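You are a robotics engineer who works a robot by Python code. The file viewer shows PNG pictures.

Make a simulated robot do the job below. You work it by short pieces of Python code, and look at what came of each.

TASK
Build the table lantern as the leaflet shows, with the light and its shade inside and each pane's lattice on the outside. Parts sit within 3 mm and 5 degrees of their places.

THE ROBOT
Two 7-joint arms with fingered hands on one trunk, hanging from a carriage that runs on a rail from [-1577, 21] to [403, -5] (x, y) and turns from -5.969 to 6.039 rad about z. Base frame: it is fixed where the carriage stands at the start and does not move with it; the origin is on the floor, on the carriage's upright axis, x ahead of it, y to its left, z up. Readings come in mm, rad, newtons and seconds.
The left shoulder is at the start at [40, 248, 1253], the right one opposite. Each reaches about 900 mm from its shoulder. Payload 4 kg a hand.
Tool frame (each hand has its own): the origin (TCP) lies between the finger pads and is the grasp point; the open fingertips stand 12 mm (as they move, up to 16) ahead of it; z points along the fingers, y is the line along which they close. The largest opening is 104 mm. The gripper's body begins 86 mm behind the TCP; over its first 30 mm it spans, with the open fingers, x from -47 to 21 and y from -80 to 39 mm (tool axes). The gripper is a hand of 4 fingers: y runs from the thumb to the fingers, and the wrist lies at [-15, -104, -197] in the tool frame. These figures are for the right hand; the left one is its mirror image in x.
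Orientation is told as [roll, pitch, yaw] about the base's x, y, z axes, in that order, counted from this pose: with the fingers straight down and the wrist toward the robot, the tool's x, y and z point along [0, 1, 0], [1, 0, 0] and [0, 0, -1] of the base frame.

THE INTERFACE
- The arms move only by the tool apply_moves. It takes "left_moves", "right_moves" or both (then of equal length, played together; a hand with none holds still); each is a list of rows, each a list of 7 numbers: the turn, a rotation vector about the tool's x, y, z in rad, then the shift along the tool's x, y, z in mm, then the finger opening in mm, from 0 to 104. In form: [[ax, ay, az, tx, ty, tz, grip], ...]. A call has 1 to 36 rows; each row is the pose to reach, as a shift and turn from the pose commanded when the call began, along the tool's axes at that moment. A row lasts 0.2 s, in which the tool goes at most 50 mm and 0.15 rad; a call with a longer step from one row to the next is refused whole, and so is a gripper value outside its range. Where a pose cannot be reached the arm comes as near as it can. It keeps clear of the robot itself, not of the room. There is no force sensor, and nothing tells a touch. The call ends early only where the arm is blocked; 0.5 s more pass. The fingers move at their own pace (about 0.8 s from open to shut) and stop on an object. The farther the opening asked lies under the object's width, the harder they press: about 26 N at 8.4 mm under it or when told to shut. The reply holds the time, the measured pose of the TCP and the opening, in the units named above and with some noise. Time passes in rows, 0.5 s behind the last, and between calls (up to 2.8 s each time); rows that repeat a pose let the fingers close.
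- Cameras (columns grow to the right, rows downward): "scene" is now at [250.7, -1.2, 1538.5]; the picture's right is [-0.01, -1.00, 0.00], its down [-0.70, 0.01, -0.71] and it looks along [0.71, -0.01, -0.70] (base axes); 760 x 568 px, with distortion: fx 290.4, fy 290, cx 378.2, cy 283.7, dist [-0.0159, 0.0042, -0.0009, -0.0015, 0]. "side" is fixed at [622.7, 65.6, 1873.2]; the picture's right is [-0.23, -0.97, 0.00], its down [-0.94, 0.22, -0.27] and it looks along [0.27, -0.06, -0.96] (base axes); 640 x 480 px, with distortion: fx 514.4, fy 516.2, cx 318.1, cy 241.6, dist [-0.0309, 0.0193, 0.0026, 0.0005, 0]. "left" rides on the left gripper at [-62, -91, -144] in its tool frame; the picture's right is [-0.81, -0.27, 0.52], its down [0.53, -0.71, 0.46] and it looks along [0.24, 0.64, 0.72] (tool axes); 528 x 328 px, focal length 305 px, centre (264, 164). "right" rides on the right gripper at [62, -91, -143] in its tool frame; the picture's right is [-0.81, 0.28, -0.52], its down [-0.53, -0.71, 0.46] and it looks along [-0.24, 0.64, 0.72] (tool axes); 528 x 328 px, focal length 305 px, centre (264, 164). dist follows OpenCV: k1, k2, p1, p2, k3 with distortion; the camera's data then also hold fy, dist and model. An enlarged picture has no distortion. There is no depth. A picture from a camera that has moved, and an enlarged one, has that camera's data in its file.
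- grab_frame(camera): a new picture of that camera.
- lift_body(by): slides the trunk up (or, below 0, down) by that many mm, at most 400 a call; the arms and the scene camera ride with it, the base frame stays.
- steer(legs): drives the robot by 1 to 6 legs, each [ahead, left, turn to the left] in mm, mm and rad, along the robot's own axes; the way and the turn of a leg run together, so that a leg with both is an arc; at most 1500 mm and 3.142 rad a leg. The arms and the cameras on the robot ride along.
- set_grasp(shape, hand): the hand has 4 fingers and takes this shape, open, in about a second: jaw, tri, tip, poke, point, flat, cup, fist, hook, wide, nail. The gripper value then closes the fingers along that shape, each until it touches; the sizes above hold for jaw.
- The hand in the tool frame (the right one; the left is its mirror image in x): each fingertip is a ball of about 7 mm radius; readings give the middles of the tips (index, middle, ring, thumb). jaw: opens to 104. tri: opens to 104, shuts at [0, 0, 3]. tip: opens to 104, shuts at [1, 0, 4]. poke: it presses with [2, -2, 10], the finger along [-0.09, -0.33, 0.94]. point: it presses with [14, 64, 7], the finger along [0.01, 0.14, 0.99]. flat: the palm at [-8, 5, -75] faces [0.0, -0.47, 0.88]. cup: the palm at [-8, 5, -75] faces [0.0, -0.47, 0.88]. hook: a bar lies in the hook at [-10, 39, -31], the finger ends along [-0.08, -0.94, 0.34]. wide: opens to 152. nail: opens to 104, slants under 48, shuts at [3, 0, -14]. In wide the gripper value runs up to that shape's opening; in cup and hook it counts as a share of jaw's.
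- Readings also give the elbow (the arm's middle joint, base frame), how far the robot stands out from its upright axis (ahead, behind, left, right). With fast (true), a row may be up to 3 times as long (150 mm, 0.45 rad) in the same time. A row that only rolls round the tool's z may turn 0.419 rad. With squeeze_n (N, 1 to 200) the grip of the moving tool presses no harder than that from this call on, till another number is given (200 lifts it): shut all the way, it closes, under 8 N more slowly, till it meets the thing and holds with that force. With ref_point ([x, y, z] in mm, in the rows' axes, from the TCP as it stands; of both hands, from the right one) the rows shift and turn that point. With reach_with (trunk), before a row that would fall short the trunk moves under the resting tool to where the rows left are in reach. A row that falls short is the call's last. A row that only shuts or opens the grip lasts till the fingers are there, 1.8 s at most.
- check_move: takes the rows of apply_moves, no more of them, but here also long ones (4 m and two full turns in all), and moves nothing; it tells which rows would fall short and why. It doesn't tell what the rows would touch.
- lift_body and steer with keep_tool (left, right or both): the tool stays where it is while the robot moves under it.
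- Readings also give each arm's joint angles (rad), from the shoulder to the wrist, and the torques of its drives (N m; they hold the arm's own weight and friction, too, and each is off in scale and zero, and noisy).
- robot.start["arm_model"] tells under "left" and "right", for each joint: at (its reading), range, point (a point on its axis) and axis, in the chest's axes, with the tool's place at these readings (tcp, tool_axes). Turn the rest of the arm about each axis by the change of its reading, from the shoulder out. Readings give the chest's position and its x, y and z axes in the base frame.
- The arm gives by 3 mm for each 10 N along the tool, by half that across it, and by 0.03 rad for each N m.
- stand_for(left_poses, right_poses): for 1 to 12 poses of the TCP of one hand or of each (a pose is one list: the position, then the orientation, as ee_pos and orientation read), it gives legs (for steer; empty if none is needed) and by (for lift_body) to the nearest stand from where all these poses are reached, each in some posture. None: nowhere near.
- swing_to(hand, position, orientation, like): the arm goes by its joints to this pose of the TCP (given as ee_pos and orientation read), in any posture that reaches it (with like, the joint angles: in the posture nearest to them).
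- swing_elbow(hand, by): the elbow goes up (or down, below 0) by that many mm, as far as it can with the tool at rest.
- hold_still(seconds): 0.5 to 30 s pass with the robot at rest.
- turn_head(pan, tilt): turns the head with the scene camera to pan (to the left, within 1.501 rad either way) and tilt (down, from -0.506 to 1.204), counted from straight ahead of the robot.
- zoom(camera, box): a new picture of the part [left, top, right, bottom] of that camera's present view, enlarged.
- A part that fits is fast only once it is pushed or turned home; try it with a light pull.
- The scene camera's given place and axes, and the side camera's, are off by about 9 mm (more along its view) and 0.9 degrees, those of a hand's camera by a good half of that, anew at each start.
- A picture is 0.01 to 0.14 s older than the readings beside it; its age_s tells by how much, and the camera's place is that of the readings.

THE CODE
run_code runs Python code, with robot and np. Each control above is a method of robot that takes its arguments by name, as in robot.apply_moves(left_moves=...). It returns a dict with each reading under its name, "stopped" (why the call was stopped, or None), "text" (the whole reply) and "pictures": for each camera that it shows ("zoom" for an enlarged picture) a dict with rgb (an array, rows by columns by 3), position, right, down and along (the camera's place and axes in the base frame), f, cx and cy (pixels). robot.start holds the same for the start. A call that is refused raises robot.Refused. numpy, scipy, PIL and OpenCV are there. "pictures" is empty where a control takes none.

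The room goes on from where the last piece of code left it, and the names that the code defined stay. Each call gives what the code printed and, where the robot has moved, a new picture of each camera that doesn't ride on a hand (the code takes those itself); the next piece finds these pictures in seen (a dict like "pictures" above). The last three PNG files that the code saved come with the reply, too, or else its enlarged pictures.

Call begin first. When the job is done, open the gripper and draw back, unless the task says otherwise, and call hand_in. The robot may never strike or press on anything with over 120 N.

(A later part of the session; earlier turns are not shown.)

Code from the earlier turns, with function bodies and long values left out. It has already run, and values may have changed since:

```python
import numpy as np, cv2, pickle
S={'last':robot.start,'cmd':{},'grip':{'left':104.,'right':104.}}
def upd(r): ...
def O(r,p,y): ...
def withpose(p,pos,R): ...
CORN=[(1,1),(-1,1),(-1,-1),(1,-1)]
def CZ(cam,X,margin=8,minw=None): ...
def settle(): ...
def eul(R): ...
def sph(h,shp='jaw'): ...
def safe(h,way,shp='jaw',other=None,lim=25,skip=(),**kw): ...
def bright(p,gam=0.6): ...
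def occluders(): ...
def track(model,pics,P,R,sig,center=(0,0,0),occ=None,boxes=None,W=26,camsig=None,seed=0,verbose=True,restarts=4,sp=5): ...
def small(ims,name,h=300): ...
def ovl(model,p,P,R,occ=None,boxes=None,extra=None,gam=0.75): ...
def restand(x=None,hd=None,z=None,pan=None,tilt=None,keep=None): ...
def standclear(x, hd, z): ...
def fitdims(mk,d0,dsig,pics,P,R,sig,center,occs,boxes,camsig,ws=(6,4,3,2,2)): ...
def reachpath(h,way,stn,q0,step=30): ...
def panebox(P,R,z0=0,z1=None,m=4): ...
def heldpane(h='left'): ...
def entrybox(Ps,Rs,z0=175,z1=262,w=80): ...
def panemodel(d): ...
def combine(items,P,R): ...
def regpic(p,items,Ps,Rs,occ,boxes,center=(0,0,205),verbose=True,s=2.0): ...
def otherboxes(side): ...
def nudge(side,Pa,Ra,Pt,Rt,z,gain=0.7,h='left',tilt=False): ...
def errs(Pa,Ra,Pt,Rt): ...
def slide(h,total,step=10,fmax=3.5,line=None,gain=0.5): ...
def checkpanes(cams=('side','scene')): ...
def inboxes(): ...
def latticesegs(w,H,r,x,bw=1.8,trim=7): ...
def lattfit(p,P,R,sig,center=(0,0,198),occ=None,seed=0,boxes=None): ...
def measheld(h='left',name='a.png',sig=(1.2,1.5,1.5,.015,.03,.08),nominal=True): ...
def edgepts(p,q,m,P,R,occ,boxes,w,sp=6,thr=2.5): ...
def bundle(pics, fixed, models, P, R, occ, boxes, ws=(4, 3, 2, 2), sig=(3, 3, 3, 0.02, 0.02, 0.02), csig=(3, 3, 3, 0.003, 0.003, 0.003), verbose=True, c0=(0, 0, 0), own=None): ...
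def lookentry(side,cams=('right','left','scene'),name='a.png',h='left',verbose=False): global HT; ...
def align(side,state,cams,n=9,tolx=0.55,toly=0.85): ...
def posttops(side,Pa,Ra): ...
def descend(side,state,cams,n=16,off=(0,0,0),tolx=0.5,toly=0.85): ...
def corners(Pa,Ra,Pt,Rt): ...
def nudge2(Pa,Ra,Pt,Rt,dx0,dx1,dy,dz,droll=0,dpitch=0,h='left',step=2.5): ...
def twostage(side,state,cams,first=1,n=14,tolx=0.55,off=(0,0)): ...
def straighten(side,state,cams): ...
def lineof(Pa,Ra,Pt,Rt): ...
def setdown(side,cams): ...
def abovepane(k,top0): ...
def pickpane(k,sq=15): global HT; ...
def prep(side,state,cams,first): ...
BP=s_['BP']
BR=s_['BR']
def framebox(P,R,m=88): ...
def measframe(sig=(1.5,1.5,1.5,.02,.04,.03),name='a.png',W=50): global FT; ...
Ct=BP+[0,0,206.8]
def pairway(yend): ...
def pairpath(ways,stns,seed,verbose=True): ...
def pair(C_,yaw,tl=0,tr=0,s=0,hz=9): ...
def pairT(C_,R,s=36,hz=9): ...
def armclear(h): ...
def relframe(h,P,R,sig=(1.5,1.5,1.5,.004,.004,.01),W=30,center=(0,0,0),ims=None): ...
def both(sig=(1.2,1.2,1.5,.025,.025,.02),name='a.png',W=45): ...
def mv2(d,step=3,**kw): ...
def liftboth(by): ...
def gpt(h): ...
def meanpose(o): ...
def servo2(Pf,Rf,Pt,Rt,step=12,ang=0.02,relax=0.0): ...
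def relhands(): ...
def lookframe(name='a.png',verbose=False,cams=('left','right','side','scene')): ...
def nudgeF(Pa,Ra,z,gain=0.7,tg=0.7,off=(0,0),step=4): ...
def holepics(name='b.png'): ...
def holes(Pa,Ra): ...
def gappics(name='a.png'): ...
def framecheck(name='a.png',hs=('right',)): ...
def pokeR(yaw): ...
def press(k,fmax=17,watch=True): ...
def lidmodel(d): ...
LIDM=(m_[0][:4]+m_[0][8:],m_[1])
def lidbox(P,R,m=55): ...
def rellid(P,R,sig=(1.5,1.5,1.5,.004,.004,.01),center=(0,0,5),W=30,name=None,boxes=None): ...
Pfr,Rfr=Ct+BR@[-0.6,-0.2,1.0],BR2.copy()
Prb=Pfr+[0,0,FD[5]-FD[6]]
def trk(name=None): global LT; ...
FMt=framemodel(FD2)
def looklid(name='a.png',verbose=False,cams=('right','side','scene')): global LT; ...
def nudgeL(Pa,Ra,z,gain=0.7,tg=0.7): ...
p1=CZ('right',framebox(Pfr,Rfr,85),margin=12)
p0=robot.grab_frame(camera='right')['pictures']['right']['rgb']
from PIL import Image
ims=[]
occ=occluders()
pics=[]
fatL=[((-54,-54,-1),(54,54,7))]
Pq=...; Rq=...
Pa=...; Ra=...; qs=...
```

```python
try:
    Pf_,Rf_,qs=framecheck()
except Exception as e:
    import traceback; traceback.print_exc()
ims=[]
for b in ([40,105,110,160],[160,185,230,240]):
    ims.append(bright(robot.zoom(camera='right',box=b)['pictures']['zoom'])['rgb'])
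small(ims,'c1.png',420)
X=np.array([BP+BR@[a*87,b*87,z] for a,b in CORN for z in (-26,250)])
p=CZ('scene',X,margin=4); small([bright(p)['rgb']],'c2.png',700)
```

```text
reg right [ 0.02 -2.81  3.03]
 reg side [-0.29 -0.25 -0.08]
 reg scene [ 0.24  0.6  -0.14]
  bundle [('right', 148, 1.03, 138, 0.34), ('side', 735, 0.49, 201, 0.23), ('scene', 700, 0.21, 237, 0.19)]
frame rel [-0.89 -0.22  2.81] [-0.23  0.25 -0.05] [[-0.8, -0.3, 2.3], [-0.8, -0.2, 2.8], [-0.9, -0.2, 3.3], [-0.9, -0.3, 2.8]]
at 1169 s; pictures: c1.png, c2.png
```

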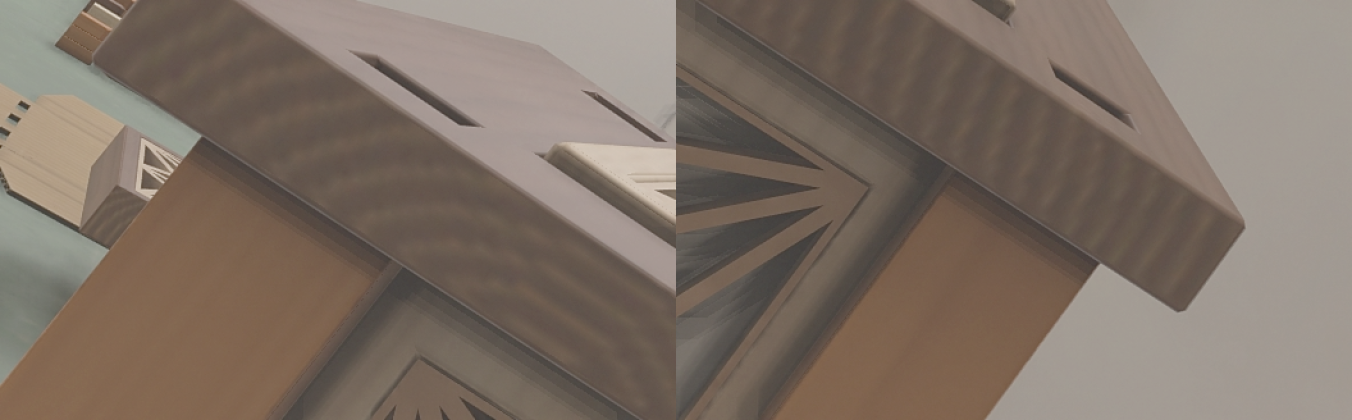

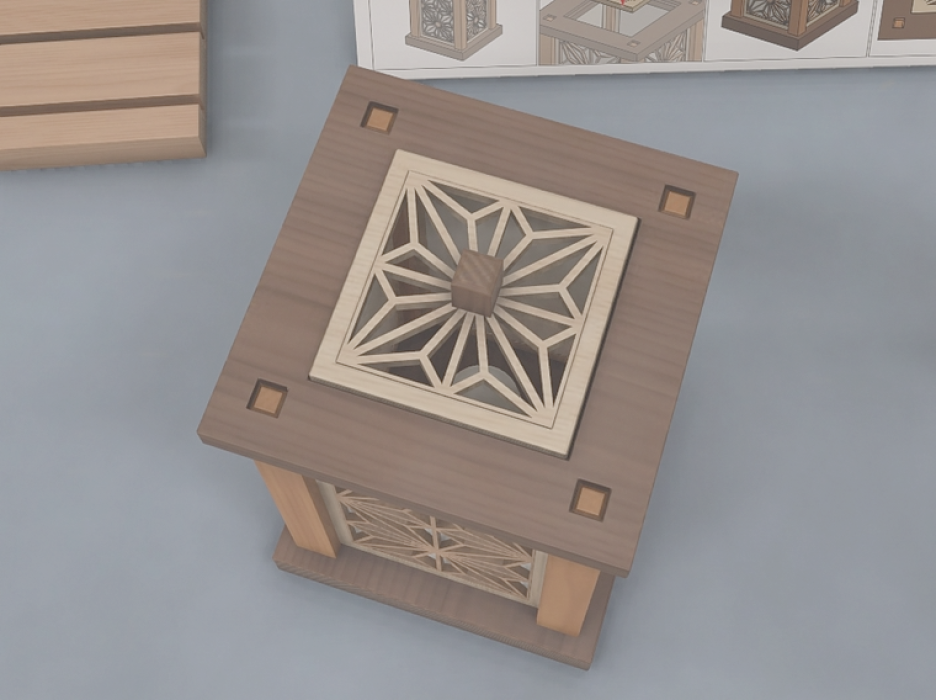

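```python
print('Pfr-Ct',BR.T@(Pfr-Ct))
p=robot.grab_frame(camera='right')['pictures']['right']; print(p['position'],Ct)
dz=(Ct[2]-4)-p['position'][2]; print(dz)
Pc,Rc=S['cmd']['right']
r=safe('right',[(Pc+[0,0,dz],Rc,104.)],'jaw',other=sph('left','jaw')); settle()
p=robot.grab_frame(camera='right')['pictures']['right']; print(p['position'])
Image.fromarray(p['rgb']).resize((1056,656)).save('low0.png')
```

```text
Pfr-Ct [-0.6 -0.2  1. ]
[ 691.1 -356.2 1144.6] [ 808.86   -3.26 1096.21]
-52.38710764085454
path {} 0.0 every row is in reach
right pos [ 811.2 -225.1 1078.6] ori [ -5.2 -52.2  72.5] open 97.9 err [-1.76  1.34 -0.96] [-0.07  0.11 -0.02] q [-0.16  0.83 -0.11  1.77  2.42 -0.97 -1.75] elb [ 398. -489. 1173.]
[ 690.3 -359.8 1090.9]
at 1174 s; pictures: scene, side, low0.png
```

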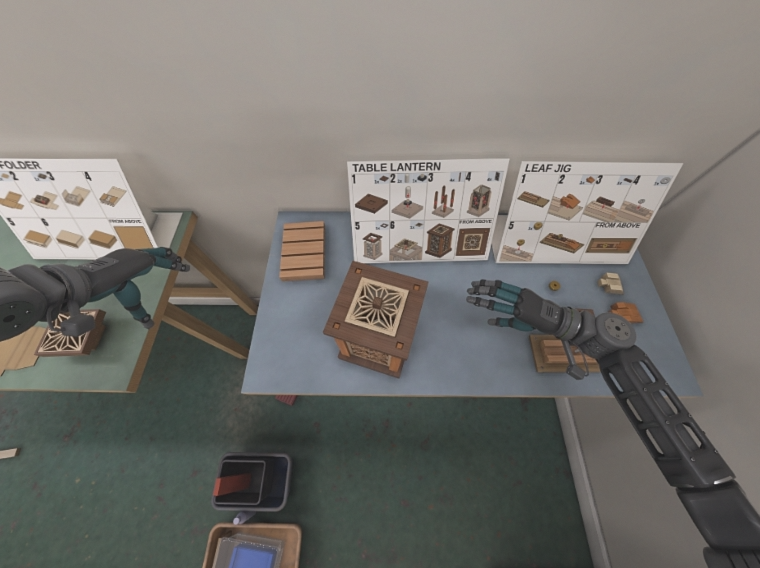

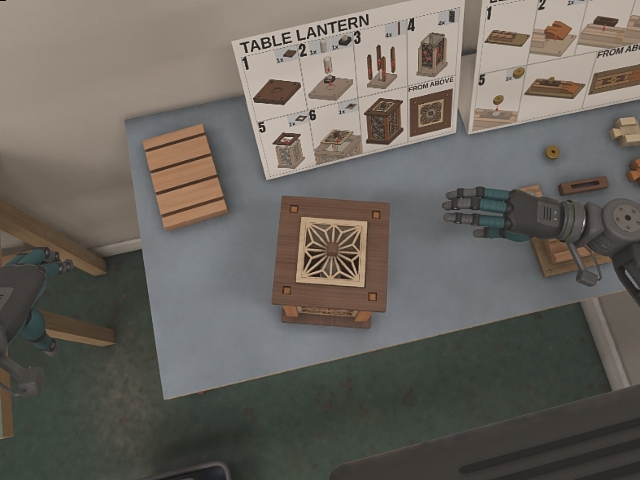

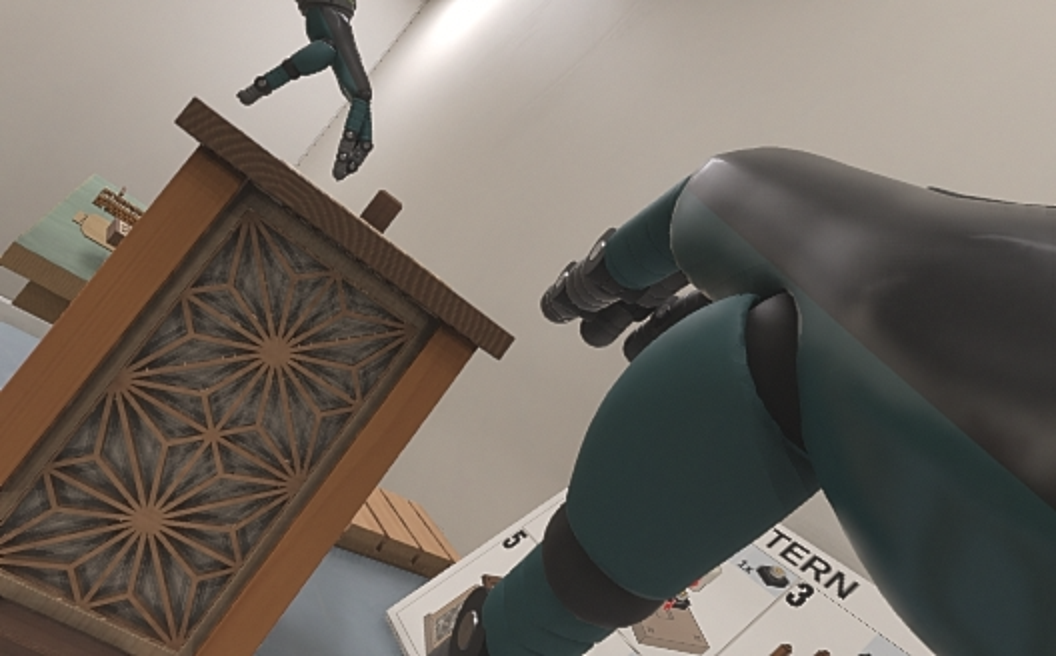

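```python
ims=[]
for b in ([80,55,140,105],[200,140,260,190],[0,270,110,328]):
    ims.append(bright(robot.zoom(camera='right',box=b)['pictures']['zoom'])['rgb'])
small(ims,'c1.png',380)
```

```text
at 1177 s; pictures: c1.png
```

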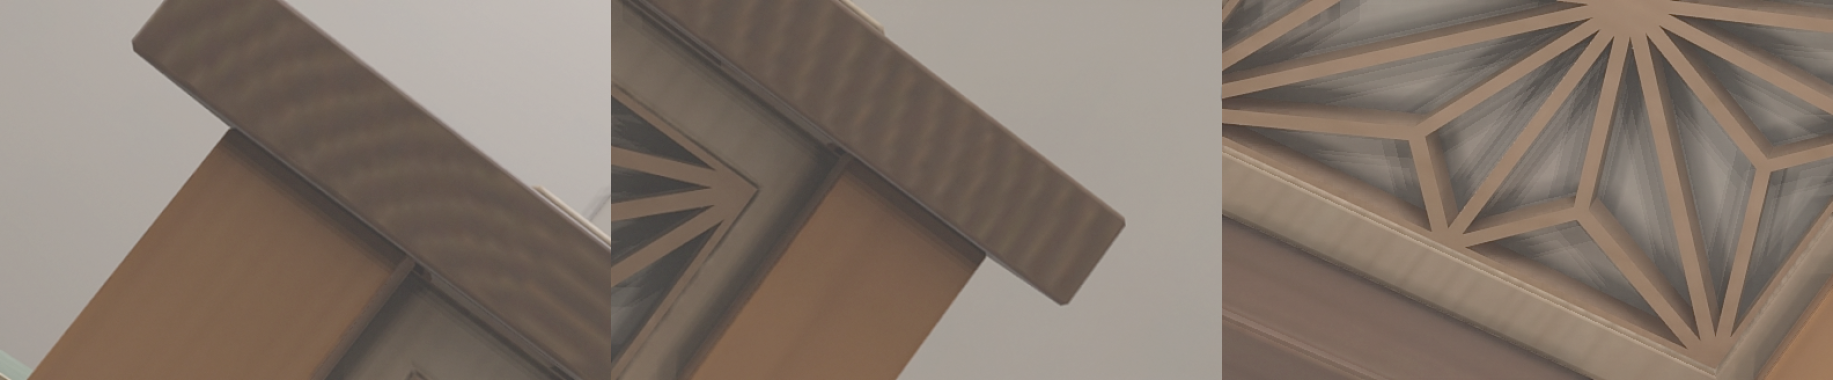

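```python
Pc,Rc=S['cmd']['right']
r=safe('right',[(Pc+[0,-30,150],Rc,104.),(np.array([760,-330,1230.]),O(0,-20,45),104.)],'jaw',other=sph('left','jaw'))
Pl,Rl=S['cmd']['left']
r=safe('left',[(Pl+[-30,0,50],Rl,104.)],'jaw',other=sph('right','jaw'))
restand(x=220,pan=0,tilt=0.9)
upd(robot.hold_still(seconds=3))
X=np.array([BP+BR@[a*87,b*87,z] for a,b in CORN for z in (-26,250)])
ps=[CZ(c,X,margin=8) for c in ('scene','side')]
small([bright(p,0.8)['rgb'] for p in ps],'end.png',600)
```

```text
path {} 0.0 every row is in reach
right pos [ 760.  -327.7 1231.6] ori [  0.2 -20.2  44.7] open 97.9 err [0.  2.3 1.6] [ 0.23 -0.01 -0.19] q [-0.85  1.11  0.95  2.34  1.82 -0.9  -0.51] elb [ 322. -556. 1306.]
path {} 0.0 every row is in reach
left pos [ 780.2  387.2 1219.7] ori [ -0.1  -0.2 -13.2] open 97.2 err [-0.6  3.   0.6] [ 0.   -0.24  0.  ] q [ 1.88  1.81 -1.78  2.3   1.39 -1.06  0.31] elb [ 361.  565. 1380.]
stand [216.6, -5.4, -0.004] [220.3, -1.7, 1398.6]
left pos [ 636.3  388.5 1219.3] ori [ -0.2   0.1 -13.2] open 97.2 err [0. 0. 0.] [-0.  0.  0.] q [ 1.88  1.81 -1.79  2.3   1.39 -1.06  0.31] elb [ 217.  566. 1375.]
right pos [ 616.8 -325.1 1230.3] ori [  0.3 -20.2  44.9] open 97.9 err [0. 0. 0.] [-0.  0.  0.] q [-0.85  1.11  0.95  2.34  1.82 -0.9  -0.51] elb [ 178. -552. 1307.]
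at 1192 s; pictures: scene, side, end.png
```

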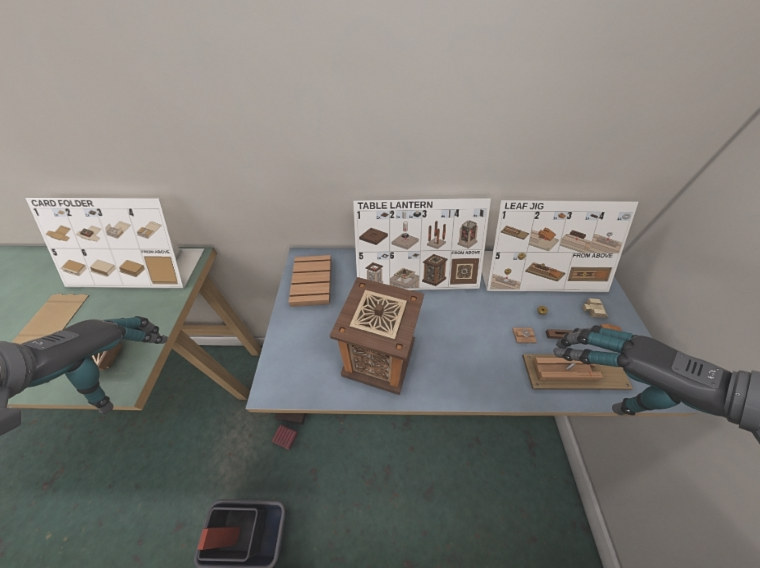

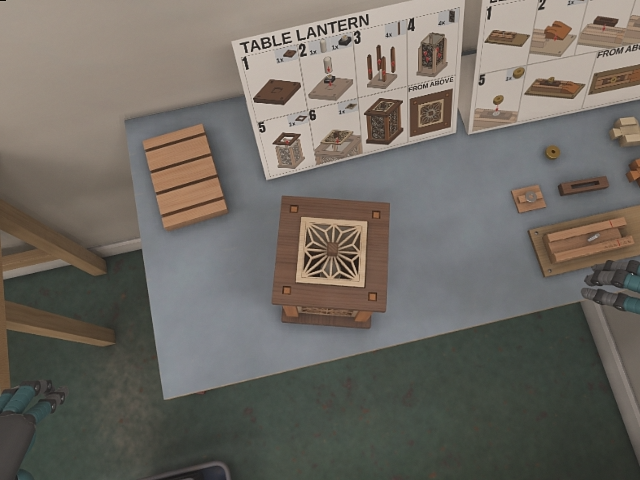

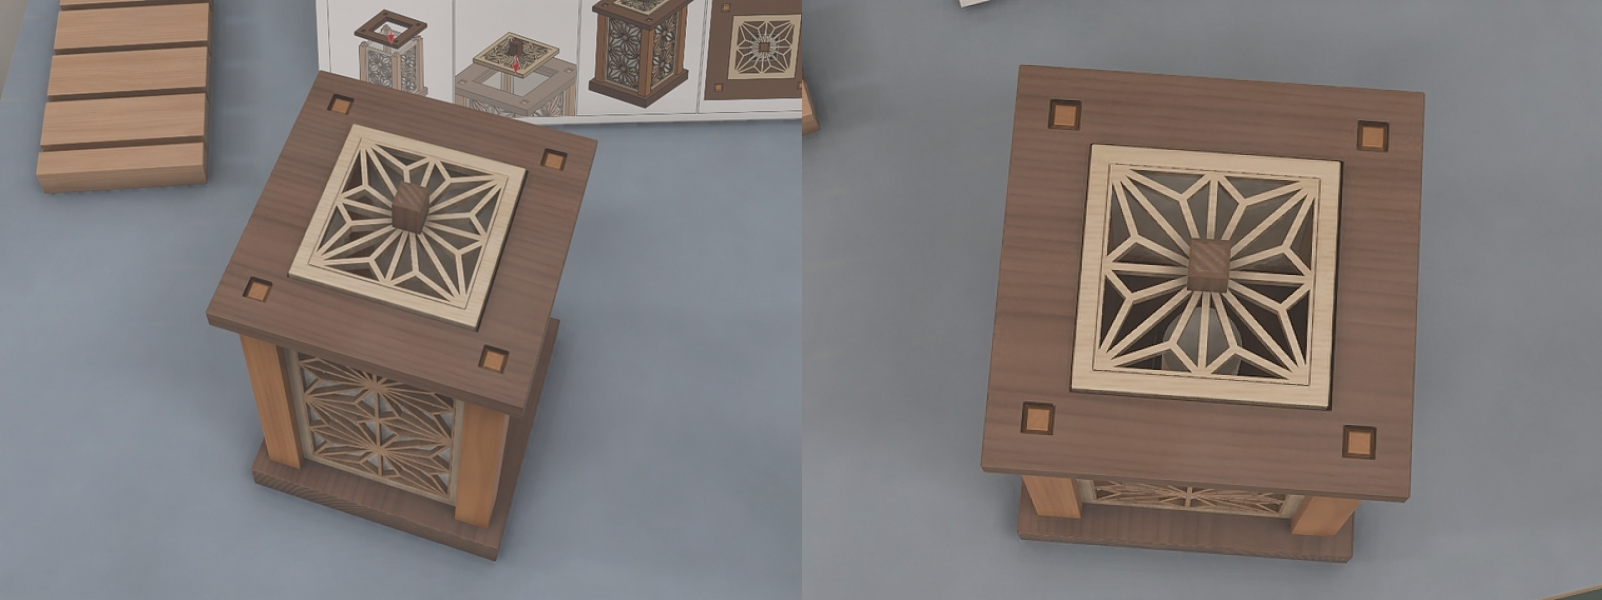

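```python
a=robot.start['pictures']['side']['rgb']; b=robot.grab_frame(camera='side')['pictures']['side']['rgb']
Image.fromarray(np.hstack([a,b])).save('cmp.png')
Image.fromarray(robot.start['pictures']['scene']['rgb']).save('cmp2.png')
```

```text
at 1194 s; pictures: cmp.png, cmp2.png
```

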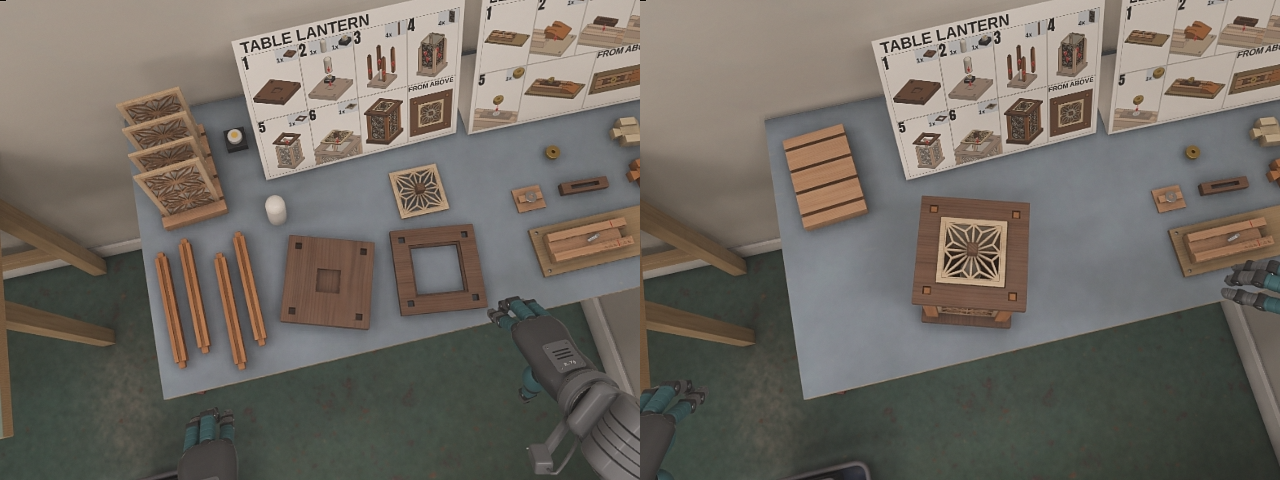

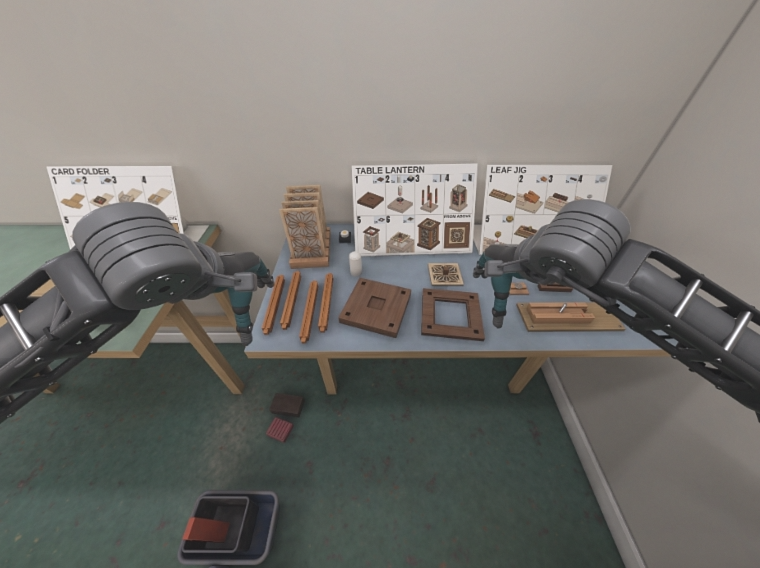

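Request:
hand_in()

```text
Handed in.
```

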